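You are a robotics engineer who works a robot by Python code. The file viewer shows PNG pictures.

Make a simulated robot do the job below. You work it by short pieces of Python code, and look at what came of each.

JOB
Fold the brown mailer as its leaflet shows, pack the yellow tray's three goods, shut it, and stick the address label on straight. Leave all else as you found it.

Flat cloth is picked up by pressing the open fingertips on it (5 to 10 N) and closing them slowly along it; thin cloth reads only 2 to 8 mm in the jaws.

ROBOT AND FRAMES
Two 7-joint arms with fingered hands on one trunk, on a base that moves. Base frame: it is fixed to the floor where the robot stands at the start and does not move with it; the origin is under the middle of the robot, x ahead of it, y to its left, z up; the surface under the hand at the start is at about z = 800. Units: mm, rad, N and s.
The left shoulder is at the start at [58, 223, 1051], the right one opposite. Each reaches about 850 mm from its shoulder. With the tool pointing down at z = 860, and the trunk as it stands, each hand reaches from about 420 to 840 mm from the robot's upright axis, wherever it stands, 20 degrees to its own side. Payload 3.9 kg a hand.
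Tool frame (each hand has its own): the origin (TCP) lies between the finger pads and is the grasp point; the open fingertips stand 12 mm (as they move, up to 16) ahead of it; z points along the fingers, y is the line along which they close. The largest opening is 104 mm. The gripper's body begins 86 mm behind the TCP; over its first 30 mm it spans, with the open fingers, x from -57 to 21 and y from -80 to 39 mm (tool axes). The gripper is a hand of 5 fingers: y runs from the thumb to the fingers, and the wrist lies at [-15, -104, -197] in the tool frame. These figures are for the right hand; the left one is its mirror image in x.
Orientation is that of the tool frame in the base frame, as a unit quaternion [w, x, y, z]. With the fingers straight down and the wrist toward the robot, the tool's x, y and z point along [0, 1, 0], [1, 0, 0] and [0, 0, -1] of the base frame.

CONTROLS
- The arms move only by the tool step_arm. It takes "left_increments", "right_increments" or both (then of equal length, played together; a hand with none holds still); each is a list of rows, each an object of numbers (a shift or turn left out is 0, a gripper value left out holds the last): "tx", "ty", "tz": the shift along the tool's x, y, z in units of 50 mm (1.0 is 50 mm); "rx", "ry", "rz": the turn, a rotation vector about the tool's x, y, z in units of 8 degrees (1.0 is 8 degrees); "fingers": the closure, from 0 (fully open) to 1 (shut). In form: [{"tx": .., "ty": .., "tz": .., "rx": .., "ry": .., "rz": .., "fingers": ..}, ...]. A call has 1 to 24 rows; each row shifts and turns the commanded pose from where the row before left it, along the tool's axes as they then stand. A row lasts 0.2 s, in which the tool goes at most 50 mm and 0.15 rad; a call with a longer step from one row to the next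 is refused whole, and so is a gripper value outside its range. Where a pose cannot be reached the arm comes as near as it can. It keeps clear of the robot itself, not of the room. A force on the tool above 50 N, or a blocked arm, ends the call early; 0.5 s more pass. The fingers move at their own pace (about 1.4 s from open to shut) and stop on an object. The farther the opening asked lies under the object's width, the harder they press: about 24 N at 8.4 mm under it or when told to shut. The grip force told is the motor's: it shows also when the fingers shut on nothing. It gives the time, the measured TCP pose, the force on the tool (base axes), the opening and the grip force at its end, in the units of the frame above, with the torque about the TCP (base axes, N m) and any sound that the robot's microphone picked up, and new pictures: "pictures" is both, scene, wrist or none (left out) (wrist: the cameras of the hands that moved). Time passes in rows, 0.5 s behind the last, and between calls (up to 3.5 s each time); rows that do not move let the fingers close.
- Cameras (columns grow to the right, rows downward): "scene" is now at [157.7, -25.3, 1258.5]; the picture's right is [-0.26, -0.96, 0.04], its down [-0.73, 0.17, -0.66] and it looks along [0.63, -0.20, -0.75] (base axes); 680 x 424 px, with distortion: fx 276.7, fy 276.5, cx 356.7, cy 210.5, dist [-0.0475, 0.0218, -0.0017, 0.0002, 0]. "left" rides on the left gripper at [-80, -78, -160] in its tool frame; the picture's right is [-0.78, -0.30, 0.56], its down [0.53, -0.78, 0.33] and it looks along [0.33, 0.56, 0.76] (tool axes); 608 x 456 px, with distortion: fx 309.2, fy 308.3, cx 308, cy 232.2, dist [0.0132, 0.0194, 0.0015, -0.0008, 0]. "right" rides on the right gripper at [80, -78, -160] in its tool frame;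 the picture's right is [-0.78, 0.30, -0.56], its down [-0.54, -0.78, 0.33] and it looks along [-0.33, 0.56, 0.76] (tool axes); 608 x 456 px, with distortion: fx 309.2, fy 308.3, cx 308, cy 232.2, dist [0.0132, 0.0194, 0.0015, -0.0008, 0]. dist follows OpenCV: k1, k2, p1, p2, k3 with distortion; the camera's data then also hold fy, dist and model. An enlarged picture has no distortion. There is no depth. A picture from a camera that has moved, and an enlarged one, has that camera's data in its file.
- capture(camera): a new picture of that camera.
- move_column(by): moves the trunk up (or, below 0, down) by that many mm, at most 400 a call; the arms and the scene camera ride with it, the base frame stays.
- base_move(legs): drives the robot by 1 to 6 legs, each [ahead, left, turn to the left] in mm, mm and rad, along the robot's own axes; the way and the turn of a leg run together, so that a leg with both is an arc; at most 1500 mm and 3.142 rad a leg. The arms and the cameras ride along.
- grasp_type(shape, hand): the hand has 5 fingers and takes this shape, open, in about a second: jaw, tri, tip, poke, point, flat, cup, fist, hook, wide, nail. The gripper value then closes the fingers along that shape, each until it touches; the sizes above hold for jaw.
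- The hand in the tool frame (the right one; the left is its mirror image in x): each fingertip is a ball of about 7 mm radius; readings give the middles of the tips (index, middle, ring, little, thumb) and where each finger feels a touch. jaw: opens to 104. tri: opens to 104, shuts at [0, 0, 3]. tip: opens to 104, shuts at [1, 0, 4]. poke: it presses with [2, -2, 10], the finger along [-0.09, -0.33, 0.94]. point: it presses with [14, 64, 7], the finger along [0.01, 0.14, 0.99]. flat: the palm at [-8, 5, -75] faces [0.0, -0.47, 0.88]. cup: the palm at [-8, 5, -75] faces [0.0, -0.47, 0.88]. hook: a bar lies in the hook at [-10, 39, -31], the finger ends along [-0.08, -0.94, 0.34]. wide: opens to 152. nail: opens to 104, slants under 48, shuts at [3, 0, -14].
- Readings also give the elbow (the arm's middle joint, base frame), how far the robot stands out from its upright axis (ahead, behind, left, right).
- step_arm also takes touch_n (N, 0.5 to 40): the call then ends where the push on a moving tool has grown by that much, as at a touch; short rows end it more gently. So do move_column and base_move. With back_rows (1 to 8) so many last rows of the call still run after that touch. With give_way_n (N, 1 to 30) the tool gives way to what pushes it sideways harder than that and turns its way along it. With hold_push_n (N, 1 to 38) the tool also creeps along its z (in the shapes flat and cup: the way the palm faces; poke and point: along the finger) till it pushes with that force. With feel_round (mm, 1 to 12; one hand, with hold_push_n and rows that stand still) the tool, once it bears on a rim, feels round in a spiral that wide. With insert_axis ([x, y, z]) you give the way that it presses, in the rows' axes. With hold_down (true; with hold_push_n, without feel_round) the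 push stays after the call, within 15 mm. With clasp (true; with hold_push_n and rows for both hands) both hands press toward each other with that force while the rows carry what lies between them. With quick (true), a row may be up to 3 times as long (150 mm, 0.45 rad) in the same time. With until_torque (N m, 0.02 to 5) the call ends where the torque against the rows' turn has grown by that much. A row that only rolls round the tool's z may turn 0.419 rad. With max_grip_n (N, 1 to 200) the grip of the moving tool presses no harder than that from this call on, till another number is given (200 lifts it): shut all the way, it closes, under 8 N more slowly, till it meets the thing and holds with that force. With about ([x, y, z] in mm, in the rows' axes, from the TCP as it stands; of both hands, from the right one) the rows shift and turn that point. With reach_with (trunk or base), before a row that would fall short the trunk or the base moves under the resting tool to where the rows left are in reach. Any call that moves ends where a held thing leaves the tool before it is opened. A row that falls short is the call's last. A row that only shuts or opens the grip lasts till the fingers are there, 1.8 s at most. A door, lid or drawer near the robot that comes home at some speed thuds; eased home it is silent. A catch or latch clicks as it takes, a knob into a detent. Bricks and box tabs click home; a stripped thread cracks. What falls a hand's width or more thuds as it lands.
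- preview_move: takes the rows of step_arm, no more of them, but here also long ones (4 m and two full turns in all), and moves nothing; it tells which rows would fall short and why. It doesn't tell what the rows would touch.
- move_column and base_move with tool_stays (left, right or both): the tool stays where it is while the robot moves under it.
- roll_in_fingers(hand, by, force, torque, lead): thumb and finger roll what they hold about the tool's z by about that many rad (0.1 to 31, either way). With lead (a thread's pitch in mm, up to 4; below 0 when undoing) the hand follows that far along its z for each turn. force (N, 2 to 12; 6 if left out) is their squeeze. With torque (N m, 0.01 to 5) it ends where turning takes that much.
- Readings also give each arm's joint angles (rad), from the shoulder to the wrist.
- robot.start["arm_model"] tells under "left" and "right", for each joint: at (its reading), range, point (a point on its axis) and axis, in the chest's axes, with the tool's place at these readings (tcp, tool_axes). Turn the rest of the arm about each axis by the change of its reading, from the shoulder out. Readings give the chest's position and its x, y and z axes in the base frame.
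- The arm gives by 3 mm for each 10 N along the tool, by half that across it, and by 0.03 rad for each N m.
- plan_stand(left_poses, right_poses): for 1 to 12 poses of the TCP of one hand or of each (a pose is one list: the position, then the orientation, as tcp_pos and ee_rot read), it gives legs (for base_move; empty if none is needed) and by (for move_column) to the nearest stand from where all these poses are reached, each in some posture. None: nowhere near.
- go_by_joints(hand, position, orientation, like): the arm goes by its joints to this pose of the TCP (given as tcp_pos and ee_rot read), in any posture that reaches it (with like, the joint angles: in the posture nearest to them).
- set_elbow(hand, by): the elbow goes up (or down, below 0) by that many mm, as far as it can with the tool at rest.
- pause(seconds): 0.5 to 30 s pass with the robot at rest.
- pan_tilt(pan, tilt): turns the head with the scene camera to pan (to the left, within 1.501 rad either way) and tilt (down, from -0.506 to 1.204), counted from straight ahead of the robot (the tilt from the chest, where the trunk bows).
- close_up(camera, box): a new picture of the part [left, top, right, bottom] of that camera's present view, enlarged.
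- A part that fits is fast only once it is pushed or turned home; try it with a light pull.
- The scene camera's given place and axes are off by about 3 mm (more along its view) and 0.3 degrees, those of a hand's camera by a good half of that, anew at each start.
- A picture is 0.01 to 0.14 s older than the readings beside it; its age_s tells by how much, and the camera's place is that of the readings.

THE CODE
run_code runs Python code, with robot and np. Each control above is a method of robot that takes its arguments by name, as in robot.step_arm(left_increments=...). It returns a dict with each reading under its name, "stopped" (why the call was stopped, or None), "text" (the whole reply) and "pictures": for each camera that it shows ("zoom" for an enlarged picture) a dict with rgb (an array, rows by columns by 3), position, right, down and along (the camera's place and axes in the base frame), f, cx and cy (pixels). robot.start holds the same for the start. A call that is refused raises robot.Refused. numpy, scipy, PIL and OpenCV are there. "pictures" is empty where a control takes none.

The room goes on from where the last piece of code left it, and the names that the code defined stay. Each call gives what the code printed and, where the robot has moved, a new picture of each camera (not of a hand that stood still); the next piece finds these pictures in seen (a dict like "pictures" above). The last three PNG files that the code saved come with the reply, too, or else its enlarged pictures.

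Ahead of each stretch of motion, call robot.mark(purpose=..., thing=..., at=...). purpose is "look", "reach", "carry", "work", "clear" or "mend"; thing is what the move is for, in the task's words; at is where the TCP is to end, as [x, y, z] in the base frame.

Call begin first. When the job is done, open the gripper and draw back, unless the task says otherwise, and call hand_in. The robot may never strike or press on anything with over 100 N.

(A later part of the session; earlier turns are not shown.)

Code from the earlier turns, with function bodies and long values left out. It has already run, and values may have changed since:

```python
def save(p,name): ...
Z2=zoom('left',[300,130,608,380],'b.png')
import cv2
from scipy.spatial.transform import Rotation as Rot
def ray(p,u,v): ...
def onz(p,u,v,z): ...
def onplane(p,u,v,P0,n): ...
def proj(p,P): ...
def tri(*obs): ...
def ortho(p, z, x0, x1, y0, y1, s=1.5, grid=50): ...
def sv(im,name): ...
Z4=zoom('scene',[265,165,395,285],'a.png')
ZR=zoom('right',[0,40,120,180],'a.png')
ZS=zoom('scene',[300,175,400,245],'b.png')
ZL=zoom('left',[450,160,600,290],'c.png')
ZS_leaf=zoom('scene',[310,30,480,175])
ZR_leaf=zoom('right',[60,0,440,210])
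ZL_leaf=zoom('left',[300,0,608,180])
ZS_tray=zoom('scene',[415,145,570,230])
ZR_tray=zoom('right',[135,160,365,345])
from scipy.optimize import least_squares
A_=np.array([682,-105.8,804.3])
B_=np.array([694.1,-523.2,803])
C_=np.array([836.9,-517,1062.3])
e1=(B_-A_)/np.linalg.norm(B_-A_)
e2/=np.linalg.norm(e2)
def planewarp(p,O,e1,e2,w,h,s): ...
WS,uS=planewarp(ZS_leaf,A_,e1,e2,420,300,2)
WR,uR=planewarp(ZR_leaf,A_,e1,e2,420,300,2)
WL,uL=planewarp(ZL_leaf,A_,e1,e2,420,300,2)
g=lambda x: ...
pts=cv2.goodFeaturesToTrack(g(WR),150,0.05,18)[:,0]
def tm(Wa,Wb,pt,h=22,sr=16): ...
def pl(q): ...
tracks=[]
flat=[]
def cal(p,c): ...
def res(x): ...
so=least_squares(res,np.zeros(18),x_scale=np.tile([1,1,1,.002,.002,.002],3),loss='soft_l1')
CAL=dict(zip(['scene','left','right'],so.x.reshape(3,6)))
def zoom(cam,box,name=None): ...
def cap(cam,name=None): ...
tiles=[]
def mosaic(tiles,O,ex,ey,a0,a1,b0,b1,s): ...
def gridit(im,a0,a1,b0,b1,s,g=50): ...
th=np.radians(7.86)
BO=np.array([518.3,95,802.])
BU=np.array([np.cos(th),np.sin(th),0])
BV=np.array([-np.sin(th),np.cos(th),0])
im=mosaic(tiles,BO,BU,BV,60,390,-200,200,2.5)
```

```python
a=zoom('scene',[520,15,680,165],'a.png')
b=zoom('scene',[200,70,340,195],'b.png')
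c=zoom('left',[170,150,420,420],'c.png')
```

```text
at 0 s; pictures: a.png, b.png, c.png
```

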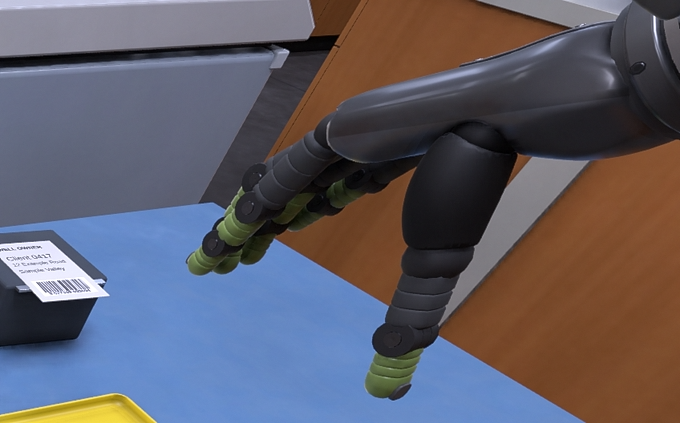

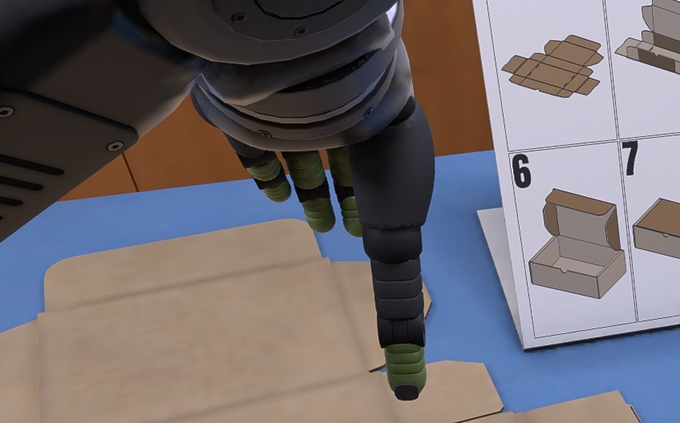

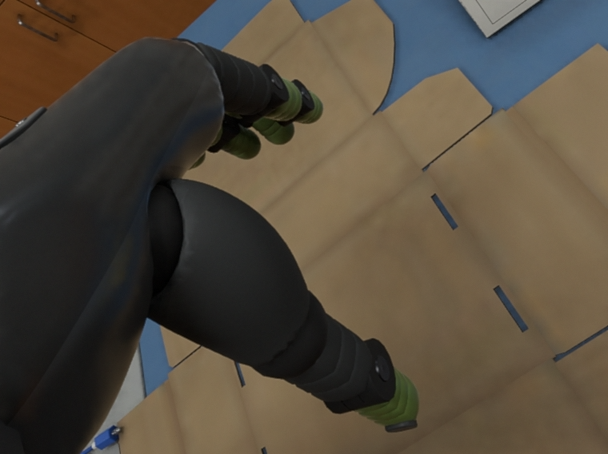

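```python
a=zoom('right',[230,330,340,420],'a.png')
PL=zoom('left',[130,380,240,456],'b.png')
PS=zoom('scene',[20,230,133,345],'c.png')
```

```text
at 0 s; pictures: a.png, b.png, c.png
```

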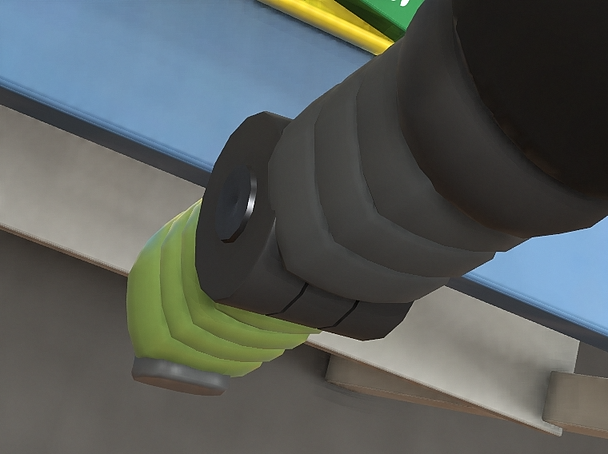

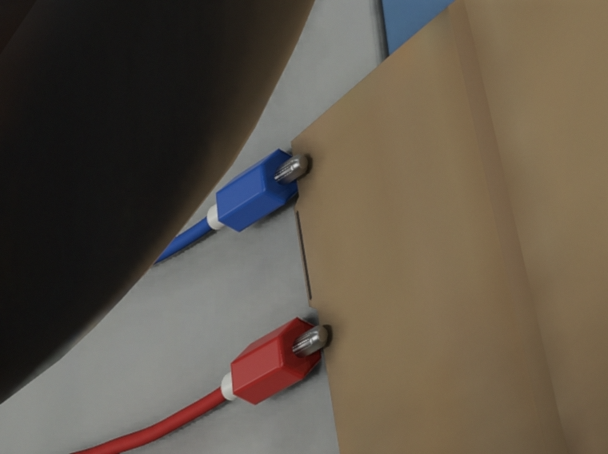

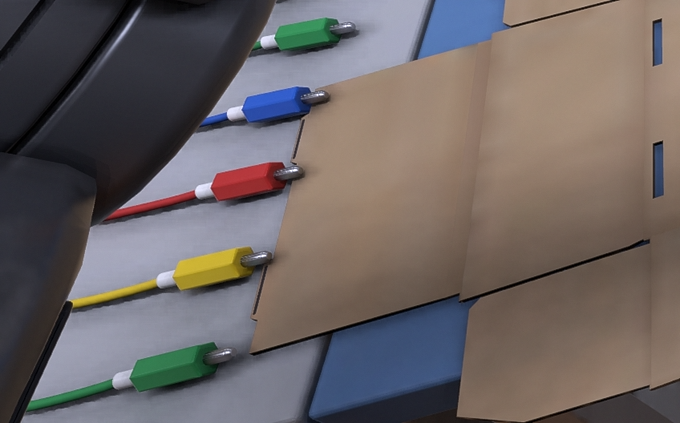

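```python
for a,b in [((308,163),(329,95)),((329,334),(304,171))]:
    X,e=tri((PL,*a),(PS,*b));print(X,e,(X-BO)@BU,(X-BO)@BV)
def Rq(q): return Rot.from_quat([q[1],q[2],q[3],q[0]]).as_matrix()
def qR(R):
    q=Rot.from_matrix(R).as_quat();return [float(q[3]),float(q[0]),float(q[1]),float(q[2])]
st=robot.start
HR=zoom('scene',[520,15,680,165])
Rr=Rq(st['right_ee_rot']);Pr=np.array(st['right_tcp_pos'])
im=mosaic([HR],Pr+Rr[:,0]*8,-Rr[:,2],Rr[:,1],-30,220,-130,100,3.2);sv(gridit(im,-30,220,-130,100,3.2,20),'a.png')
HRr=cap('right')
im=mosaic([HRr],Pr+Rr[:,0]*8,-Rr[:,2],Rr[:,1],-30,220,-130,100,3.2);sv(gridit(im,-30,220,-130,100,3.2,20),'b.png')
```

```text
[543.4 360.3 804.8] 0.6116147806958941 61.17735230811402 259.38526707342714
[500.  357.9 804. ] 0.52467217998481 17.806058595842345 262.9593165296153
at 0 s; pictures: a.png, b.png
```

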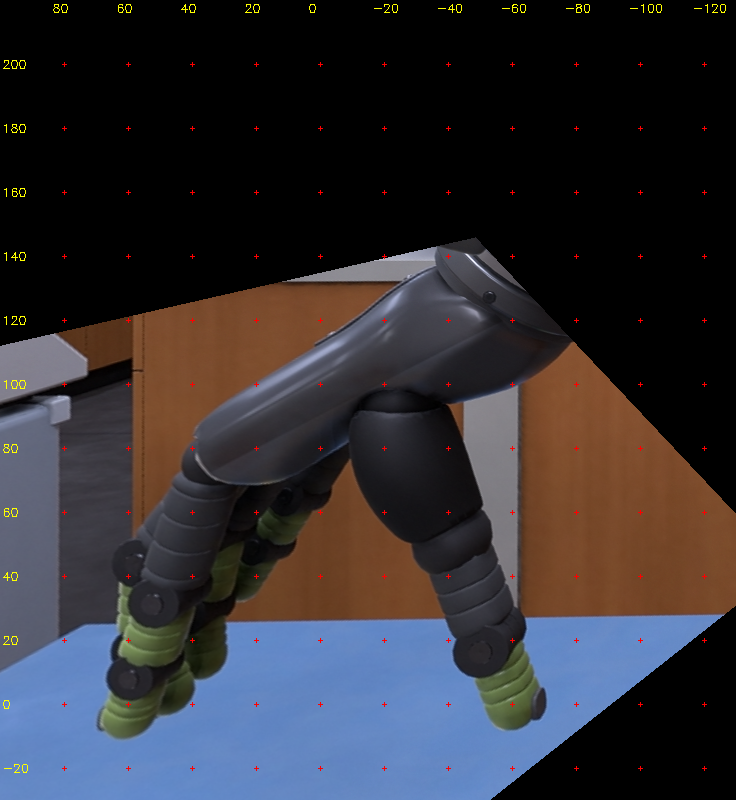

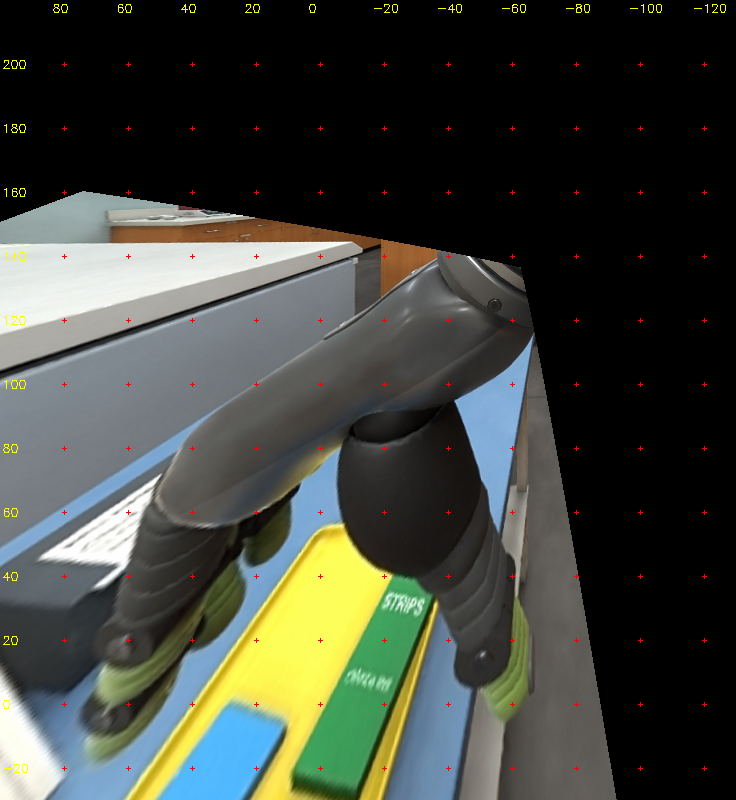

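```python
t2=[zoom('scene',[x0,y0,x0+113,y0+70]) for x0 in range(330,570,78) for y0 in range(90,260,55)]
im=mosaic(tiles+t2,[0,0,800],[1,0,0],[0,1,0],330,900,-850,-50,1.3)
sv(gridit(im,330,900,-850,-50,1.3),'a.png')
t3=[zoom('scene',[x0,y0,x0+113,y0+70]) for x0,y0 in [(40,300),(130,310),(0,320),(330,240)]]
im=mosaic(tiles+t2+t3,[0,0,800],[1,0,0],[0,1,0],340,440,180,420,4)
im2=mosaic(tiles+t2+t3,[0,0,800],[1,0,0],[0,1,0],340,440,-300,-60,4)
sv(np.vstack([gridit(im,340,440,180,420,4,20),gridit(im2,340,440,-300,-60,4,20)]),'b.png')
AM=robot.start['arm_model']
def fk(h,q,full=False):
    m=AM[h];R=np.eye(3);t=np.zeros(3);pts=[];axs=[]
    for i in range(7):
        a=np.array(m['axis'][i]);a=a/np.linalg.norm(a);p=np.array(m['point'][i])
        pts.append(R@p+t);axs.append(R@a)
        Ri=Rot.from_rotvec(a*(q[i]-m['at'][i])).as_matrix()
        t=R@(p-Ri@p)+t;R=R@Ri
    P=R@np.array(m['tcp'])+t;Rt=R@np.array(m['tool_axes']).T
    return (P,Rt,np.array(pts),np.array(axs)) if full else (P,Rt)
CH=(np.array(st['chest position']),np.array(st['chest axes']).T)
for h in ['left','right']:
    P,Rt,pts,axs=fk(h,st[h+'_joint angles'],True)
    print(CH[0]+CH[1]@P,st[h+'_tcp_pos'],CH[0]+CH[1]@pts[3],st[h+'_elbow'])
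    print(np.linalg.norm(pts[3]-pts[1]),np.linalg.norm(pts[5]-pts[3]),[Rt.T@(pts[i]-P) for i in (5,6)],(Rt.T@axs[6]).round(3).tolist())
```

```text
[ 501.2  -18.  1005.5] [503.7, -19.8, 1004.4] [ 383.7  255.9 1045.3] [383.9, 255.1, 1048.5]
328.21378749690143 303.075074404959 [array([  15.1, -104.4, -197.2]), array([  15. ,  -71.3, -153.4])] [-0.0, -0.602, -0.799]
[ 413.5 -437.7 1059.9] [415.2, -439.6, 1058.2] [  36.1 -533.9 1153.4] [38.5, -532.6, 1151.4]
328.1661766575812 303.0001485349991 [array([ -15.1, -104.5, -197.2]), array([ -15. ,  -71.4, -153.3])] [0.0, 0.602, 0.799]
at 0 s; pictures: a.png, b.png
```

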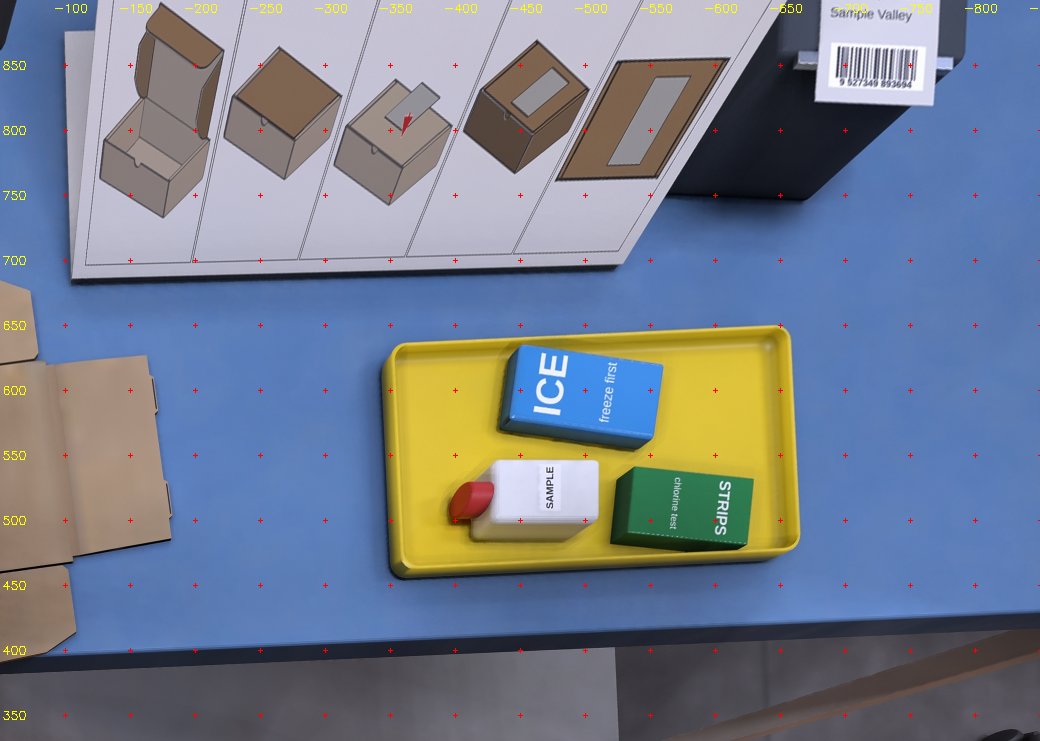

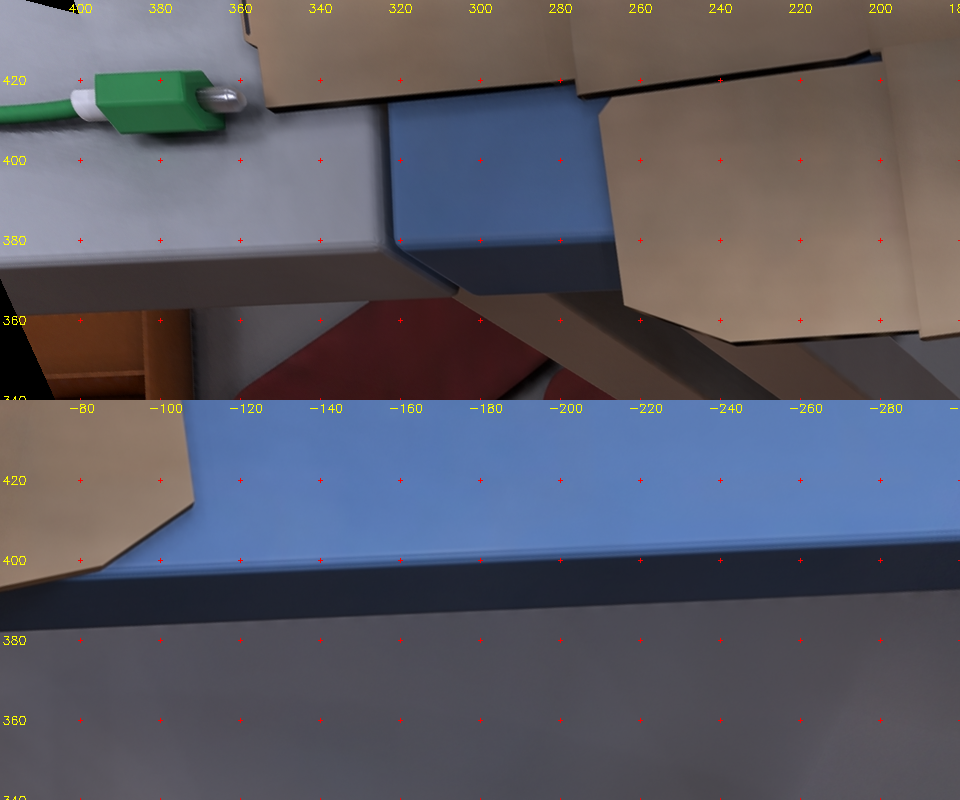

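```python
R0_=np.array([[0,1,0],[1,0,0],[0,0,-1.]]).T
def ori(yaw=0,pitch=0,roll=0):
    return Rot.from_euler('ZYX',[yaw,-pitch,roll],degrees=True).as_matrix()@R0_
def ik(h,P,R,q0,ch,w=0.02,it=60,qref=None):
    lo,hi=np.array(AM[h]['range']).T;q=np.array(q0,float);Pc=ch[1].T@(np.array(P)-ch[0]);Rc=ch[1].T@R
    mid=(lo+hi)/2
    for k in range(it):
        p,r,pts,ax=fk(h,q,True)
        e=np.r_[(Pc-p)/200,Rot.from_matrix(Rc@r.T).as_rotvec()]
        J=np.r_[np.cross(ax,p-pts).T/200,ax.T]
        Ji=J.T@np.linalg.inv(J@J.T+1e-3*np.eye(6))
        g=-((q-mid)/((hi-lo)/2))**7*0.3 if k<it-12 else np.zeros(7)
        dq=Ji@e+(np.eye(7)-Ji@J)@g
        dq*=min(1,0.3/(np.abs(dq).max()+1e-9));q=np.clip(q+dq,lo,hi)
    p,r,pts,ax=fk(h,q,True)
    return q,np.linalg.norm(Pc-p),np.degrees(np.linalg.norm(Rot.from_matrix(Rc@r.T).as_rotvec())),min((q-lo).min(),(hi-q).min()),ch[0]+ch[1]@pts[3]
def tipP(R,tip,at): return np.array(at,float)-R@np.array(tip,float)
IDX={'right':[6,59,3],'left':[-6,59,3]}
Rs=np.array([[1,0,0],[0,0,-1],[0,1,0.]]).T
poses={'Lstart':('left',ori(-15),[530,110,812]),'Lhold':('left',ori(-20),[437,85,812]),'Lsee':('left',ori(-15),[400,80,812])}
for nm,R,at in [('fw0',ori(35,45),[295,10,790]),('fw1',ori(35,45),[365,10,850]),('fw0b',ori(55,40),[295,10,790]),('scoopS',Rs,[590,-15,810]),('scoopF',ori(90,13),[590,-15,810]),('bw1',ori(0,0,50),[480,-15,875]),('ear0',ori(0,0,30),[340,-95,840]),('side0',ori(10,45),[375,-110,790]),('side1',ori(10,45),[400,-55,930]),('side2',ori(90,0),[425,-35,815])]:
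    poses[nm]=('right',R,tipP(R,IDX['right'],at))
for back,left,up in [(0,0,0),(0,50,80),(80,50,0),(80,50,80),(80,50,150),(140,50,80)]:
    ch=(CH[0]+[-back,left,up],CH[1]);print('---',back,left,up)
    for nm,(h,R,P) in poses.items():
        q,ep,er,mg,el=ik(h,P,R,st[h+'_joint angles'],ch,it=100)
        print(f'{nm:7s} err {ep:5.1f} {er:4.1f} margin {mg:4.2f}',q.round(2).tolist(),el)
```

```text
.3 987.2]
Lhold   err   0.0  0.0 margin 0.24 [1.53, 0.76, -1.5, 2.27, 0.81, -1.35, 1.21] [ 302.8  435.  1000.9]
Lsee    err   0.0  0.0 margin 0.12 [1.65, 0.72, -1.65, 2.39, 0.78, -1.44, 1.47] [ 315.4  424.  1025.2]
fw0     err   0.0  0.0 margin 0.05 [0.25, 0.85, -1.48, 2.47, -1.21, -0.92, 1.4] [  77.5 -457.1  821.1]
fw1     err  27.8  3.4 margin 0.00 [0.53, 0.84, -1.37, 2.51, -0.74, -0.97, 1.23] [ 143.3 -454.8  834.4]
fw0b    err   0.0  0.0 margin 0.02 [0.58, 1.09, -1.5, 2.5, -0.86, -0.5, 1.43] [ 125.5 -504.6  896.1]
scoopS  err  42.8  5.4 margin 0.00 [-1.15, 2.57, 1.01, 1.36, 2.86, -0.78, 1.63] [ 334.9 -387.1 1110.8]
scoopF  err  95.0  9.3 margin 0.00 [-1.15, 2.57, 1.01, 1.14, 2.86, -0.9, -1.54] [ 334.8 -387.1 1110.8]
bw1     err   0.0  0.0 margin 0.08 [-1.08, 2.31, 0.94, 2.39, 0.21, -0.64, 2.67] [ 280.4 -455.1 1113.6]
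ear0    err 197.5 25.4 margin 0.00 [0.66, 1.41, -0.87, 2.51, 0.52, -1.16, 1.77] [ 100.6 -543.9  996.6]
side0   err   0.0  0.0 margin 0.05 [0.17, 0.92, -1.27, 2.46, -1.18, -1.21, 1.52] [  63.7 -471.4  835.8]
side1   err 100.2 14.4 margin 0.00 [0.08, 0.33, -0.89, 2.51, -0.75, -1.28, 0.56] [  41.2 -314.1  735.4]
side2   err   0.0  0.0 margin 0.15 [-0.99, 2.41, 0.92, 1.93, 2.27, -0.62, -0.86] [ 295.6 -429.5 1140.9]
--- 0 50 80
Lstart  err   0.0  0.0 margin 0.67 [1.27, 0.56, -1.38, 1.84, 0.63, -1.26, 1.05] [ 316.   431.1 1004.7]
Lhold   err   0.0  0.0 margin 0.38 [1.28, 0.58, -1.51, 2.13, 0.54, -1.37, 1.23] [ 313.1  436.3 1005.6]
Lsee    err   0.0  0.0 margin 0.28 [1.36, 0.54, -1.65, 2.23, 0.5, -1.49, 1.48] [ 327.1  423.5 1019.9]
fw0     err   0.0  0.0 margin 0.30 [0.26, 0.98, -1.53, 2.22, -1.53, -0.89, 1.88] [  76.2 -433.9  932. ]
fw1     err   0.0  0.0 margin 0.15 [0.44, 1.03, -1.42, 2.36, -1.16, -0.78, 1.7] [ 110.1 -442.9  951. ]
fw0b    err 305.6 46.4 margin 0.00 [2.33, 2.14, -2.57, 2.51, -0.47, -0.02, 0.77] [ -72.2 -455.1 1023.6]
scoopS  err 108.6 15.0 margin 0.00 [-1.15, 2.52, 0.96, 1.3, 2.86, -0.78, 1.41] [ 328.1 -349.  1188.2]
scoopF  err 150.7 16.1 margin 0.00 [-1.15, 2.57, 0.97, 1.08, 2.86, -0.9, -1.73] [ 334.8 -337.6 1189.9]
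bw1     err   0.0  0.0 margin 0.22 [0.4, 0.81, -0.56, 2.29, 0.72, -0.86, 1.26] [ 126.6 -404.   907.7]
ear0    err 101.0 11.6 margin 0.00 [0.65, 1.49, -1.3, 2.51, 0.06, -0.82, 1.86] [  83.5 -498.  1092.1]
side0   err   0.0  0.0 margin 0.31 [0.17, 1.03, -1.33, 2.2, -1.35, -1.16, 1.92] [  63.3 -443.   943.8]
side1   err  43.1  6.0 margin 0.00 [0.27, 0.89, -1.16, 2.51, -0.93, -1.26, 1.3] [  86.9 -415.3  910.8]
side2   err   0.0  0.0 margin 0.64 [1.0, 0.86, -0.97, 1.87, 1.57, -1.22, -0.78] [ 231.6 -410.5  985.7]
--- 80 50 0
Lstart  err   0.0  0.0 margin 0.77 [1.49, 0.47, -1.35, 1.57, 0.87, -1.23, 0.86] [269.5 405.1 980.8]
Lhold   err   0.0  0.0 margin 0.59 [1.53, 0.55, -1.46, 1.92, 0.85, -1.3, 1.07] [261.9 426.2 993.8]
Lsee    err   0.0  0.0 margin 0.46 [1.62, 0.53, -1.58, 2.05, 0.83, -1.37, 1.33] [ 267.4  422.5 1016.5]
fw0     err   0.0  0.0 margin 0.10 [0.49, 1.04, -1.41, 2.41, -1.05, -0.78, 1.64] [  38.5 -445.6  878. ]
fw1     err   0.0  0.0 margin 0.08 [0.57, 1.0, -1.1, 2.43, -0.51, -0.67, 1.32] [  60.6 -438.7  876.5]
fw0b    err   0.0  0.0 margin 0.18 [0.63, 1.2, -1.27, 2.33, -0.93, -0.21, 1.76] [  43.4 -471.2  930.1]
scoopS  err 132.2 12.8 margin 0.00 [-1.15, 2.57, 1.09, 0.9, 2.86, -1.09, 1.53] [ 254.9 -336.5 1112.1]
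scoopF  err 201.1 18.5 margin 0.00 [-1.15, 2.57, 1.09, 0.65, 2.86, -1.22, -1.65] [ 254.9 -336.5 1112.2]
bw1     err   0.0  0.0 margin 0.12 [-1.04, 2.24, 0.9, 2.11, 0.41, -0.31, 2.43] [ 181.8 -421.1 1115.8]
ear0    err  38.5  5.0 margin 0.00 [0.66, 1.28, -0.66, 2.51, 0.83, -1.05, 1.45] [  40.9 -483.4  964.6]
side0   err   0.0  0.0 margin 0.15 [0.44, 1.08, -1.24, 2.36, -0.94, -1.09, 1.71] [  29.4 -453.6  888.1]
side1   err  45.2  6.1 margin 0.00 [0.5, 0.72, -0.8, 2.51, -0.35, -1.31, 0.97] [  74.  -379.3  814. ]
side2   err   0.0  0.0 margin 0.07 [-1.08, 2.42, 0.98, 1.59, 2.46, -0.84, -1.17] [ 224.7 -376.7 1120.5]
--- 80 50 80
Lstart  err   0.0  0.0 margin 0.84 [1.29, 0.44, -1.29, 1.51, 0.7, -1.15, 0.83] [ 253.8  395.9 1003.4]
Lhold   err   0.0  0.0 margin 0.66 [1.27, 0.52, -1.39, 1.86, 0.63, -1.25, 1.01] [ 240.8  419.7 1001. ]
Lsee    err   0.0  0.0 margin 0.53 [1.31, 0.52, -1.49, 1.98, 0.57, -1.36, 1.24] [ 245.7  419.2 1010.9]
fw0     err   0.0  0.0 margin 0.37 [0.38, 0.95, -1.4, 2.15, -1.34, -0.73, 1.89] [  25.2 -427.1  928.1]
fw1     err   0.0  0.0 margin 0.30 [0.43, 0.93, -1.13, 2.22, -0.9, -0.56, 1.58] [  39.9 -424.9  929.3]
fw0b    err   0.0  0.0 margin 0.42 [0.68, 1.09, -1.5, 2.1, -1.63, -0.32, 2.36] [  61.7 -454.3  983.7]
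scoopS  err 197.3 19.7 margin 0.00 [-1.15, 2.57, 1.06, 0.92, 2.86, -1.0, 1.41] [ 254.9 -336.8 1191.5]
scoopF  err 257.4 23.2 margin 0.00 [-1.15, 2.57, 1.07, 0.69, 2.86, -1.12, -1.74] [ 254.9 -336.7 1191.7]
bw1     err  31.6  3.5 margin 0.00 [-1.15, 2.31, 0.83, 2.03, -0.22, -0.34, 2.95] [ 204.2 -405.9 1174.6]
ear0    err   0.0  0.0 margin 0.02 [0.52, 1.24, -0.85, 2.49, 0.5, -0.88, 1.49] [  30.6 -478.2 1021.8]
side0   err   0.0  0.0 margin 0.41 [0.34, 0.97, -1.25, 2.1, -1.15, -1.02, 1.89] [  17.5 -432.9  933.8]
side1   err   0.0  0.0 margin 0.06 [0.41, 0.81, -0.98, 2.45, -0.65, -1.13, 1.24] [  44.6 -399.1  902.1]
side2   err  14.0  1.5 margin 0.00 [-1.15, 2.5, 0.83, 1.53, 2.61, -0.68, -1.38] [ 243.7 -356.5 1184.8]
--- 80 50 150
Lstart  err   0.0  0.0 margin 0.80 [1.15, 0.4, -1.27, 1.39, 0.59, -1.03, 0.8] [ 238.5  382.6 1034.7]
Lhold   err   0.0  0.0 margin 0.77 [1.08, 0.49, -1.34, 1.75, 0.48, -1.15, 0.95] [ 216.3  409.4 1021.5]
Lsee    err   0.0  0.0 margin 0.64 [1.07, 0.49, -1.41, 1.87, 0.39, -1.28, 1.15] [ 213.2  410.9 1018.6]
fw0     err   0.0  0.0 margin 0.63 [0.38, 0.84, -1.45, 1.89, -1.57, -0.76, 2.13] [  27.6 -404.5  973.1]
fw1     err   0.0  0.0 margin 0.52 [0.3, 0.83, -1.07, 1.99, -1.27, -0.46, 1.86] [  17.5 -401.9  968.5]
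fw0b    err   0.0  0.0 margin 0.44 [0.84, 0.96, -1.81, 1.86, -1.79, -0.54, 2.56] [ 100.4 -429.4 1036.6]
scoopS  err 261.0 26.1 margin 0.00 [-1.15, 2.57, 1.04, 0.93, 2.86, -0.92, 1.31] [ 254.9 -336.9 1261.3]
scoopF  err 315.7 28.2 margin 0.00 [-1.15, 2.57, 1.05, 0.72, 2.86, -1.03, -1.83] [ 254.9 -336.8 1261.5]
bw1     err 126.8 18.3 margin 0.00 [-1.15, 2.34, 0.83, 1.96, -0.48, -0.42, 3.0] [ 212.1 -397.4 1246.7]
ear0    err   0.0  0.0 margin 0.17 [0.41, 1.16, -0.95, 2.34, 0.28, -0.74, 1.52] [  23.1 -467.6 1063. ]
side0   err   0.0  0.0 margin 0.67 [0.28, 0.85, -1.24, 1.85, -1.33, -0.97, 2.06] [  10.3 -407.6  973.1]
side1   err   0.0  0.0 margin 0.25 [0.34, 0.81, -1.07, 2.27, -0.87, -1.02, 1.46] [  28.5 -397.6  966.5]
side2   err  73.5  7.1 margin 0.00 [-1.15, 2.57, 0.71, 1.44, 2.84, -0.57, -1.63] [ 253.9 -340.5 1255.7]
--- 140 50 80
Lstart  err   0.0  0.0 margin 0.72 [1.33, 0.32, -1.24, 1.19, 0.77, -1.05, 0.64] [ 210.5  357.4 1009.7]
Lhold   err   0.0  0.0 margin 0.84 [1.28, 0.45, -1.32, 1.62, 0.7, -1.17, 0.84] [ 191.9  396.8 1000.2]
Lsee    err   0.0  0.0 margin 0.74 [1.3, 0.47, -1.4, 1.76, 0.63, -1.27, 1.07] [ 191.4  403.3 1005.5]
fw0     err   0.0  0.0 margin 0.47 [0.34, 0.87, -1.15, 2.05, -1.24, -0.52, 1.84] [ -35.3 -411.1  909.4]
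fw1     err   0.0  0.0 margin 0.44 [0.34, 0.76, -0.82, 2.07, -0.47, -0.34, 1.12] [ -26.8 -387.8  888.5]
fw0b    err   0.0  0.0 margin 0.56 [0.41, 0.94, -0.97, 1.96, -0.3, 0.07, 1.0] [ -22.8 -427.3  931.6]
scoopS  err 286.0 25.2 margin 0.00 [-1.15, 2.57, 1.13, 0.63, 2.86, -1.16, 1.4] [ 194.9 -336.2 1192.9]
scoopF  err 359.6 31.6 margin 0.00 [-1.15, 2.57, 1.16, 0.36, 2.86, -1.29, -1.78] [ 194.9 -336.  1193.4]
bw1     err  72.8  7.4 margin 0.00 [-1.15, 2.36, 0.94, 1.82, -0.04, -0.2, 2.79] [ 157.1 -391.4 1179.8]
ear0    err   0.0  0.0 margin 0.20 [0.44, 0.99, -0.57, 2.31, 0.71, -1.01, 1.16] [ -16.4 -441.8  954. ]
side0   err   0.0  0.0 margin 0.52 [0.31, 0.86, -1.01, 1.99, -1.05, -0.81, 1.79] [ -40.8 -411.3  908.5]
side1   err   0.0  0.0 margin 0.22 [0.38, 0.65, -0.74, 2.3, -0.47, -0.96, 1.04] [ -12.4 -361.3  870.8]
side2   err  62.8  6.3 margin 0.00 [-1.15, 2.57, 0.85, 1.23, 2.75, -0.83, -1.51] [ 194.5 -338.8 1187.9]
at 0 s; pictures: none, as the robot has not moved
```

```python
def rodr(a,t):
    K=np.array([[0,-a[2],a[1]],[a[2],0,-a[0]],[-a[1],a[0],0]]);return np.eye(3)+np.sin(t)*K+(1-np.cos(t))*K@K
_AM={h:(np.array(AM[h]['axis'])/np.linalg.norm(AM[h]['axis'],axis=1)[:,None],np.array(AM[h]['point']),np.array(AM[h]['at']),np.array(AM[h]['tcp']),Rot.from_matrix(np.array(AM[h]['tool_axes']).T).as_matrix()) for h in AM}
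def fk(h,q,full=False):
    A,Pp,at,tc,ta=_AM[h];R=np.eye(3);t=np.zeros(3);pts=[];axs=[]
    for i in range(7):
        pts.append(R@Pp[i]+t);axs.append(R@A[i]);Ri=rodr(A[i],q[i]-at[i]);t=R@(Pp[i]-Ri@Pp[i])+t;R=R@Ri
    return (R@tc+t,R@ta,np.array(pts),np.array(axs)) if full else (R@tc+t,R@ta)
QN=np.array([0.9,0.8,-1.2,1.9,0.5,-1.0,1.0])
def best(h,P,R,ch,seeds=None):
    out=[]
    for s in seeds or [QN,QN+[-.5,0,0,0,-1.5,0,.8],QN+[0,0,0,0,1,0,-1.8]]:
        r=ik(h,P,R,s,ch,it=45);out.append(r)
    return max(out,key=lambda r:r[3]-r[1]*0.05-r[2]*0.1)
for back,left,up in [(0,50,80),(60,50,80),(60,50,140),(120,50,100)]:
    ch=(CH[0]+[-back,left,up],CH[1]);print('---',back,left,up)
    for nm,(h,R,P) in poses.items():
        q,ep,er,mg,el=best(h,P,R,ch)
        print(f'{nm:7s} err {ep:5.1f} {er:4.1f} margin {mg:4.2f}',q.round(1).tolist(),el.round())
print(robot.plan_stand(left_poses=[list(P)+qR(R) for h,R,P in poses.values() if h=='left'],right_poses=[list(P)+qR(R) for n,(h,R,P) in poses.items() if h=='right' and n!='scoopF']))
```

```text
--- 0 50 80
Lstart  err   0.0  0.0 margin 0.67 [1.2, 0.5, -1.3, 1.8, 0.6, -1.3, 1.0] [308. 426. 983.]
Lhold   err   0.0  0.0 margin 0.38 [1.1, 0.6, -1.4, 2.1, 0.5, -1.4, 1.1] [298. 432. 974.]
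Lsee    err   0.0  0.0 margin 0.28 [1.2, 0.5, -1.5, 2.2, 0.4, -1.6, 1.3] [305. 423. 975.]
fw0     err   0.0  0.0 margin 0.30 [-0.1, 0.9, -1.2, 2.2, -1.6, -0.7, 1.9] [  18. -426.  925.]
fw1     err   0.0  0.0 margin 0.15 [0.1, 1.0, -1.0, 2.4, -1.1, -0.6, 1.6] [  54. -431.  928.]
fw0b    err   0.0  0.0 margin 0.28 [-0.3, 0.9, -0.5, 2.2, -1.0, 0.1, 1.3] [ -31. -420.  932.]
scoopS  err   0.0  0.0 margin 0.71 [1.0, 0.5, -0.8, 1.2, 1.7, -1.3, 1.9] [ 288. -327.  955.]
scoopF  err   0.0  0.0 margin 0.84 [1.5, 0.5, -1.7, 0.9, -0.6, 1.0, 1.6] [ 342. -321. 1064.]
bw1     err   0.0  0.0 margin 0.22 [0.8, 1.0, -1.1, 2.3, 0.5, -0.6, 1.7] [ 171. -448.  991.]
ear0    err 100.2 11.6 margin 0.00 [-0.0, 1.4, -0.6, 2.5, 0.1, -0.8, 1.7] [  63. -496. 1072.]
side0   err   0.0  0.0 margin 0.31 [-0.0, 1.0, -1.1, 2.2, -1.4, -1.1, 1.9] [  32. -437.  937.]
side1   err  42.9  6.0 margin 0.00 [0.3, 0.9, -1.2, 2.5, -0.9, -1.3, 1.3] [  90. -416.  912.]
side2   err   0.0  0.0 margin 0.64 [1.1, 0.9, -1.1, 1.9, 1.6, -1.1, -0.8] [ 237. -417. 1005.]
--- 60 50 80
Lstart  err   0.0  0.0 margin 0.80 [1.2, 0.5, -1.2, 1.6, 0.7, -1.2, 0.8] [264. 402. 990.]
Lhold   err   0.0  0.0 margin 0.58 [1.2, 0.5, -1.3, 1.9, 0.6, -1.3, 1.0] [248. 421. 979.]
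Lsee    err   0.0  0.0 margin 0.46 [1.2, 0.5, -1.4, 2.0, 0.5, -1.5, 1.2] [249. 418. 977.]
fw0     err   0.0  0.0 margin 0.34 [-0.0, 0.9, -1.0, 2.2, -1.5, -0.5, 1.8] [ -35. -412.  907.]
fw1     err   0.0  0.0 margin 0.25 [0.2, 0.9, -1.0, 2.3, -0.9, -0.5, 1.5] [  21. -418.  913.]
fw0b    err   0.0  0.0 margin 0.38 [0.0, 1.0, -0.7, 2.1, -0.6, 0.1, 1.1] [ -18. -432.  929.]
scoopS  err   0.0  0.0 margin 0.63 [1.2, 0.4, -0.8, 0.8, 1.7, -1.4, 1.7] [ 272. -275.  983.]
scoopF  err   6.3  0.4 margin 0.27 [1.4, 0.2, -1.0, 0.3, 1.9, -1.4, -1.7] [ 307. -219. 1032.]
bw1     err   0.0  0.0 margin 0.42 [1.0, 1.0, -1.2, 2.1, 0.7, -0.6, 1.6] [ 147. -433.  998.]
ear0    err  16.7  2.0 margin 0.00 [0.3, 1.2, -0.7, 2.5, 0.5, -0.9, 1.5] [  29. -478. 1013.]
side0   err   0.0  0.0 margin 0.38 [0.1, 0.9, -1.0, 2.1, -1.2, -0.9, 1.8] [  -7. -426.  922.]
side1   err   0.0  0.0 margin 0.01 [0.4, 0.9, -1.1, 2.5, -0.7, -1.2, 1.3] [  67. -408.  912.]
side2   err   0.0  0.0 margin 0.89 [1.3, 0.8, -1.3, 1.6, 1.8, -1.1, -0.9] [ 217. -396. 1031.]
--- 60 50 140
Lstart  err   0.0  0.0 margin 0.84 [1.1, 0.4, -1.3, 1.5, 0.6, -1.1, 0.8] [ 252.  394. 1022.]
Lhold   err   0.0  0.0 margin 0.68 [1.0, 0.5, -1.3, 1.8, 0.4, -1.2, 0.9] [ 226.  414. 1002.]
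Lsee    err   0.0  0.0 margin 0.56 [1.0, 0.5, -1.3, 2.0, 0.3, -1.4, 1.1] [218. 412. 991.]
fw0     err   0.0  0.0 margin 0.57 [0.3, 0.9, -1.4, 1.9, -1.6, -0.7, 2.1] [  24. -409.  964.]
fw1     err   0.0  0.0 margin 0.45 [0.0, 0.7, -0.8, 2.1, -1.2, -0.3, 1.6] [ -23. -383.  939.]
fw0b    err   0.0  0.0 margin 0.58 [-0.1, 0.8, -0.7, 1.9, -0.7, 0.2, 1.0] [ -42. -397.  954.]
scoopS  err   0.0  0.0 margin 0.58 [1.2, 0.3, -0.7, 0.6, 1.6, -1.4, 1.6] [ 272. -245. 1026.]
scoopF  err  23.3  1.5 margin 0.37 [1.3, 0.2, -1.0, 0.4, 1.8, -1.3, -1.7] [ 291. -230. 1056.]
bw1     err   0.0  0.0 margin 0.53 [0.9, 0.9, -1.2, 2.0, 0.6, -0.5, 1.6] [ 143. -425. 1039.]
ear0    err   0.0  0.0 margin 0.10 [0.5, 1.2, -1.1, 2.4, 0.2, -0.8, 1.7] [  47. -477. 1077.]
side0   err   0.0  0.0 margin 0.60 [0.1, 0.8, -1.0, 1.9, -1.4, -0.9, 2.0] [ -19. -402.  956.]
side1   err   0.0  0.0 margin 0.18 [0.3, 0.8, -1.1, 2.3, -0.9, -1.1, 1.5] [  47. -405.  964.]
side2   err   0.0  0.0 margin 0.98 [1.2, 0.8, -1.3, 1.5, 1.7, -1.0, -1.0] [ 214. -386. 1067.]
--- 120 50 100
Lstart  err   0.0  0.0 margin 0.75 [1.3, 0.4, -1.3, 1.3, 0.7, -1.1, 0.7] [ 221.  368. 1017.]
Lhold   err   0.0  0.0 margin 0.81 [1.2, 0.5, -1.3, 1.7, 0.6, -1.2, 0.8] [196. 399. 993.]
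Lsee    err   0.0  0.0 margin 0.68 [1.1, 0.5, -1.3, 1.8, 0.5, -1.3, 1.0] [191. 402. 986.]
fw0     err   0.0  0.0 margin 0.50 [-0.1, 0.7, -0.7, 2.0, -1.4, -0.2, 1.8] [-107. -367.  889.]
fw1     err   0.0  0.0 margin 0.45 [0.3, 0.8, -0.9, 2.1, -0.7, -0.3, 1.4] [ -17. -393.  911.]
fw0b    err   0.0  0.0 margin 0.57 [0.3, 0.9, -0.9, 1.9, -0.3, 0.1, 0.9] [ -26. -421.  939.]
scoopS  err  28.0  0.9 margin 0.30 [1.3, 0.2, -0.6, 0.3, 1.6, -1.4, 1.5] [ 243. -212. 1037.]
scoopF  err  61.4  3.5 margin 0.37 [1.4, 0.2, -1.0, 0.4, 1.9, -1.3, -1.6] [ 242. -228. 1041.]
bw1     err   0.0  0.0 margin 0.67 [1.1, 0.9, -1.3, 1.8, 0.9, -0.5, 1.4] [ 124. -413. 1026.]
ear0    err   0.0  0.0 margin 0.18 [0.8, 1.2, -1.1, 2.3, 0.5, -0.8, 1.5] [  22. -471. 1042.]
side0   err   0.0  0.0 margin 0.55 [0.2, 0.8, -0.9, 2.0, -1.2, -0.8, 1.8] [ -50. -402.  915.]
side1   err   0.0  0.0 margin 0.21 [0.6, 0.8, -1.1, 2.3, -0.6, -1.1, 1.4] [  37. -401.  936.]
side2   err   0.0  0.0 margin 0.83 [1.3, 0.6, -1.2, 1.3, 1.8, -1.2, -1.1] [ 187. -354. 1038.]
{'stopped': None, 'text': 'legs: [[75.0, 0.0, 0.0]]\nby: 200.0', 'legs': [[75.0, 0.0, 0.0]], 'by': 200.0, 'pictures': {}}
at 0 s; pictures: scene
```

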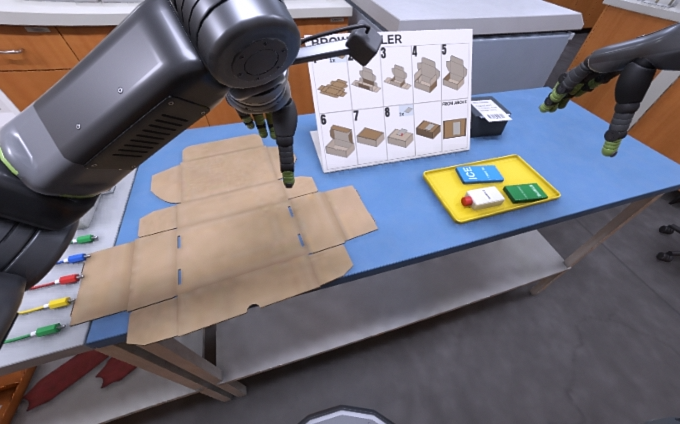

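```python
from scipy.spatial.transform import Slerp
from scipy.interpolate import CubicSpline, PchipInterpolator
S={k:v for k,v in st.items()}
def upd(r):
    for k,v in r.items():
        if k not in('pictures','text'): S[k]=v
    return r
def pose(h): return np.array(S[h+'_tcp_pos'],float),Rq(S[h+'_ee_rot'])
def chest(): return np.array(S['chest position']),np.array(S['chest axes']).T
def tips(h):
    P,R=pose(h);return P+np.array(S[h+'_fingertips'])@R.T
def rep(r,hs=('left','right')):
    print('t',r.get('t'),'stopped:',r['stopped'])
    for h in hs:
        if h+'_tcp_pos' in r: print(h,np.array(r[h+'_tcp_pos']),'F',r.get(h+'_contact_force'),'M',r.get(h+'_moment'),'w',r.get(h+'_grip_width'),'q',np.round(r[h+'_joint angles'],2).tolist())
    known=('_tcp_pos','_ee_rot','_contact_force','_moment','_grip_width','_finger_force','_shape','_fingertips','_joint angles','_elbow','trunk travel','robot x','stands out','chest ','head pan','t:')
    for l in r['text'].split('\n'):
        if not any(k in l.split(':')[0]+':' for k in known[:-1]) and not l.startswith('t:'): print('  |',l)
# ---- paths: list of (P,R,f)
def dense(way,smooth=True,n=40):
    P=np.array([w[0] for w in way],float);Rr=Rot.from_matrix([w[1] for w in way]);F=np.array([w[2] for w in way],float)
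    d=[max(np.linalg.norm(P[i+1]-P[i]),(Rr[i].inv()*Rr[i+1]).magnitude()*150,abs(F[i+1]-F[i])*50,1e-3) for i in range(len(P)-1)]
    s=np.r_[0,np.cumsum(d)];ss=np.unique(np.r_[np.linspace(0,s[-1],max(n,int(s[-1]/2))),s])
    Pi=PchipInterpolator(s,P)(ss) if smooth and len(P)>2 else np.stack([np.interp(ss,s,P[:,k]) for k in range(3)],1)
    return Pi,Slerp(s,Rr)(np.clip(ss,0,s[-1])),np.interp(ss,s,F)
def sample(way,v=35,w=0.13,n=None,smooth=True,ease=True):
    P,Rr,F=dense(way,smooth)
    dt=np.maximum.reduce([np.linalg.norm(np.diff(P,axis=0),axis=1)/v,(Rr[:-1].inv()*Rr[1:]).magnitude()/w,np.abs(np.diff(F))/0.15])+1e-9
    T=np.r_[0,np.cumsum(dt)]
    m=n or max(1,int(np.ceil(T[-1]+(1 if ease and T[-1]>2 else 0))))
    wt=np.ones(m)
    if ease and m>=T[-1]+1 and m>2: wt[0]=wt[-1]=0.5
    tt=np.clip(np.r_[0,np.cumsum(wt)]/wt.sum()*T[-1],0,T[-1])
    Pi=np.stack([np.interp(tt,T,P[:,k]) for k in range(3)],1);Ri=Slerp(T,Rr)(tt).as_matrix()
    return [(Pi[i],Ri[i],float(np.interp(tt[i],T,F))) for i in range(len(tt))]
def rows(path,fing=True):
    out=[]
    for a,b in zip(path[:-1],path[1:]):
        t=a[1].T@(b[0]-a[0])/50;r=np.degrees(Rot.from_matrix(a[1].T@b[1]).as_rotvec())/8
        d=dict(zip(['tx','ty','tz','rx','ry','rz'],[round(float(x),5) for x in np.r_[t,r]]))
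        if fing: d['fingers']=float(np.clip(b[2],0,1))
        out.append(d)
    return out
FG={'left':0.,'right':0.}
def here(h): return (*pose(h),FG[h])
def prev(**paths):
    r=robot.preview_move(**{h+'_increments':rows(p)[:24] for h,p in paths.items()});print(r['text']);return r
def run(left=None,right=None,fing=True,quiet=False,**kw):
    ps={h:p for h,p in(('left',left),('right',right)) if p is not None};rs={h:rows(p,fing) for h,p in ps.items()}
    n=len(next(iter(rs.values())));k=int(np.ceil(n/24));c=int(np.ceil(n/k))
    for i in range(0,n,c):
        r=upd(robot.step_arm(**{h+'_increments':x[i:i+c] for h,x in rs.items()},**kw))
        if fing:
            for h in rs: FG[h]=rs[h][i:i+c][-1]['fingers']
        if r['stopped']: break
    if not quiet: rep(r)
    return r
# ---- hand spheres (right hand; jaw)
def _rot(p,c,a):
    d=np.array(p,float)-c;return c+np.array([d[0],d[1]*np.cos(a)-d[2]*np.sin(a),d[1]*np.sin(a)+d[2]*np.cos(a)])
def hand(h,f):
    sp=[];nm=[]
    def chain(pts,rs,name):
        for i in range(len(pts)-1):
            n=max(2,int(np.linalg.norm(np.subtract(pts[i+1],pts[i]))/4))
            for t in np.linspace(0,1,n+1): sp.append([*(np.array(pts[i])*(1-t)+np.array(pts[i+1])*t),rs[i]*(1-t)+rs[i+1]*t]);nm.append(name)
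    fs={'index':[(8,30,-76),(7,52,-32),(6,59,-9),(6,59,3)],'middle':[(-12,32,-78),(-11,54,-33),(-11,60,-9),(-11,59,4)],'ring':[(-30,28,-80),(-29,52,-36),(-28,60,-12),(-28,60,0)],'little':[(-47,20,-84),(-45,44,-50),(-44,54,-30),(-43,57,-19)],'thumb':[(5,-25,-92),(3,-32,-68),(2,-41,-48),(1,-51,-17),(0,-60,2)]}
    for k,p in fs.items():
        c=np.array(p[0],float);d=np.array(p[-1])-c;L=np.hypot(d[1],d[2]);ty=p[-1][1]-np.sign(p[-1][1])*52*f
        a=np.arctan2(d[1],d[2])-np.arcsin((ty-c[1])/L)
        chain([_rot(x,c,a) for x in p],[15,19,12,10,7.5] if k=='thumb' else [10,9,8,7],k)
    for x in(8,-8,-24,-42): chain([(x,26,-82),(x*.7-5,-15,-103),(x*.4-9,-48,-120)],[12,16,22],'palm')
    chain([(-15,-58,-133),(-15,-75,-158),(-15,-104,-197)],[29,42,52],'wrist');chain([(80,-78,-160),(80,-88,-170)],[22,22],'cam');chain([(70,-85,-170),(10,-85,-170)],[12,12],'cam')
    sp=np.array(sp)
    if h=='left': sp[:,0]*=-1
    return sp,np.array(nm)
_HC={}
def handw(h,P,R,f):
    k=(h,round(f,2))
    if k not in _HC:_HC[k]=hand(h,k[1])
    sp,nm=_HC[k];return P+sp[:,:3]@R.T,sp[:,3],nm
# ---- box model
BX=dict(c=np.array([518.3,95.]),th=7.86,front=0,back=0,lid=0,tuck=0,dl=0,dr=0,efl=0,efr=0,ebl=0,ebr=0,ol=0,orr=0,sl=0,sr=0,il=0,ir=0)
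def bframe(B=None):
    B=B or BX;t=np.radians(B['th']);return np.r_[B['c'],800.],np.array([[np.cos(t),np.sin(t),0],[-np.sin(t),np.cos(t),0],[0,0,1]]).T
def b2w(p,B=None): O,M=bframe(B);return O+np.array(p,float)@M.T
def w2b(p,B=None): O,M=bframe(B);return (np.array(p,float)-O)@M
def panels(B=None):
    B=B or BX;O,M=bframe(B);out={}
    def child(name,par,o,d,ang,poly):
        # o: hinge origin, d: outward direction, both in parent's (a,b) coordinates; poly in (out, along)
        Op,a,b,n,_=out[par];o3=Op+a*o[0]+b*o[1];d3=a*d[0]+b*d[1];t3=np.cross(n,d3);t=np.radians(ang)
        out[name]=(o3,d3*np.cos(t)+n*np.sin(t),t3,n*np.cos(t)-d3*np.sin(t),np.array(poly,float))
    rect=lambda L,w,w2=None:[(0,-w),(L,-(w2 or w)),(L,w2 or w),(0,w)]
    out['floor']=(O+[0,0,1],M[:,0],M[:,1],M[:,2],np.array([(-76.5,-118),(76.5,-118),(76.5,118),(-76.5,118)]))
    child('front','floor',(-76.5,0),(-1,0),B['front'],rect(72.5,115.5));child('back','floor',(76.5,0),(1,0),B['back'],rect(73,115.5))
    child('lid','back',(73,0),(1,0),B['lid'],rect(150,107.5));child('tuck','lid',(150,0),(1,0),B['tuck'],[(0,-102),(45,-102),(60,-96),(67,-80),(67,80),(60,96),(45,102),(0,102)])
    ear=[(0,3),(68,3),(71.5,6.5),(71.5,55),(47,68),(0,71)];dust=[(0,2.5),(13,5),(26,14),(40,29),(52,46),(63,66),(63,121),(0,143)]
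    fl=lambda p,s:[(x,-s*y) for x,y in p]
    for nm,par,s,poly,w in [('ebl','back',1,ear,115.5),('ebr','back',-1,ear,115.5),('efr','front',1,ear,115.5),('efl','front',-1,ear,115.5),('dl','lid',1,dust,107.5),('dr','lid',-1,dust,107.5)]:
        child(nm,par,(0,s*w),(0,s),B[nm],fl(poly,s))
    for o,s_,i,s in[('ol','sl','il',1),('orr','sr','ir',-1)]:
        child(o,'floor',(0,118*s),(0,s),B[o],rect(73.5,78));child(s_,o,(73.5,0),(1,0),B[s_],rect(6.5,74));child(i,s_,(6.5,0),(1,0),B[i],rect(71,74,71))
    return out
def pdist(pan,X):
    o,a,b,n,poly=pan;d=X-o;q=np.stack([d@a,d@b],1);z=d@n
    A=poly;Bq=np.roll(poly,-1,0);E=Bq-A;rel=q[:,None]-A[None]
    t=np.clip((rel*E).sum(2)/(E*E).sum(1),0,1);de=np.linalg.norm(rel-t[...,None]*E,axis=2).min(1)
    cr=E[None,:,0]*rel[...,1]-E[None,:,1]*rel[...,0];ins=(cr>=0).all(1)|(cr<=0).all(1)
    return np.hypot(np.where(ins,0,de),z)-1
EDGE=lambda y:392.7-0.0425*y
def clear(h,P,R,f,B=None,thr=8,skip=()):
    X,r,nm=handw(h,P,R,f);o={}
    ds={k:pdist(p,X)-r for k,p in panels(B).items() if k not in skip}
    dx=np.maximum(EDGE(X[:,1])-X[:,0],0);dz=np.maximum(np.maximum(X[:,2]-800,770-X[:,2]),0);ds['table']=np.hypot(dx,dz)-r
    ds['leaflet']=pdist((A_,e1,e2,np.cross(e1,e2),np.array([(0,0),(420,0),(420,300),(0,300.)])),X)-r
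    for k,d in ds.items():
        i=d.argmin()
        if d[i]<thr:o[k]=(round(float(d[i]),1),str(nm[i]))
    return o
def hh(L,Rr):
    X,r,n=handw('left',*L);Y,s,m=handw('right',*Rr);d=np.linalg.norm(X[:,None]-Y[None],axis=2)-r[:,None]-s[None];i,j=np.unravel_index(d.argmin(),d.shape);return round(float(d[i,j])),str(n[i]),str(m[j])
def overlay(p,B=None,hands=(),only=None):
    im=np.ascontiguousarray(np.asarray(p['rgb']).astype(np.uint8).copy())
    for k,(o,a,b,n,poly) in panels(B).items():
        if only and k not in only: continue
        X=o+poly[:,:1]*a+poly[:,1:]*b;X=np.concatenate([np.linspace(X[i],X[(i+1)%len(X)],6) for i in range(len(X))])
        if ((X-p['position'])@p['along']).min()<20: continue
        cv2.polylines(im,[np.round(proj(p,X)*8).astype(np.int32)],True,(255,0,0),1,cv2.LINE_AA,3)
    for h in hands:
        X,r,nm=handw(h,*here(h))
        for x,rr in list(zip(X,r))[::3]:
            z=(x-p['position'])@p['along']
            if z>60: u=proj(p,x)[0];cv2.circle(im,(int(u[0]),int(u[1])),int(rr*p['f']/z),(0,255,255),1)
    return im
c0=cap('scene');sv(cv2.resize(overlay(c0,hands=['left','right']),None,fx=1.5,fy=1.5),'a.png')
```

```text
at 0 s; pictures: a.png
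```

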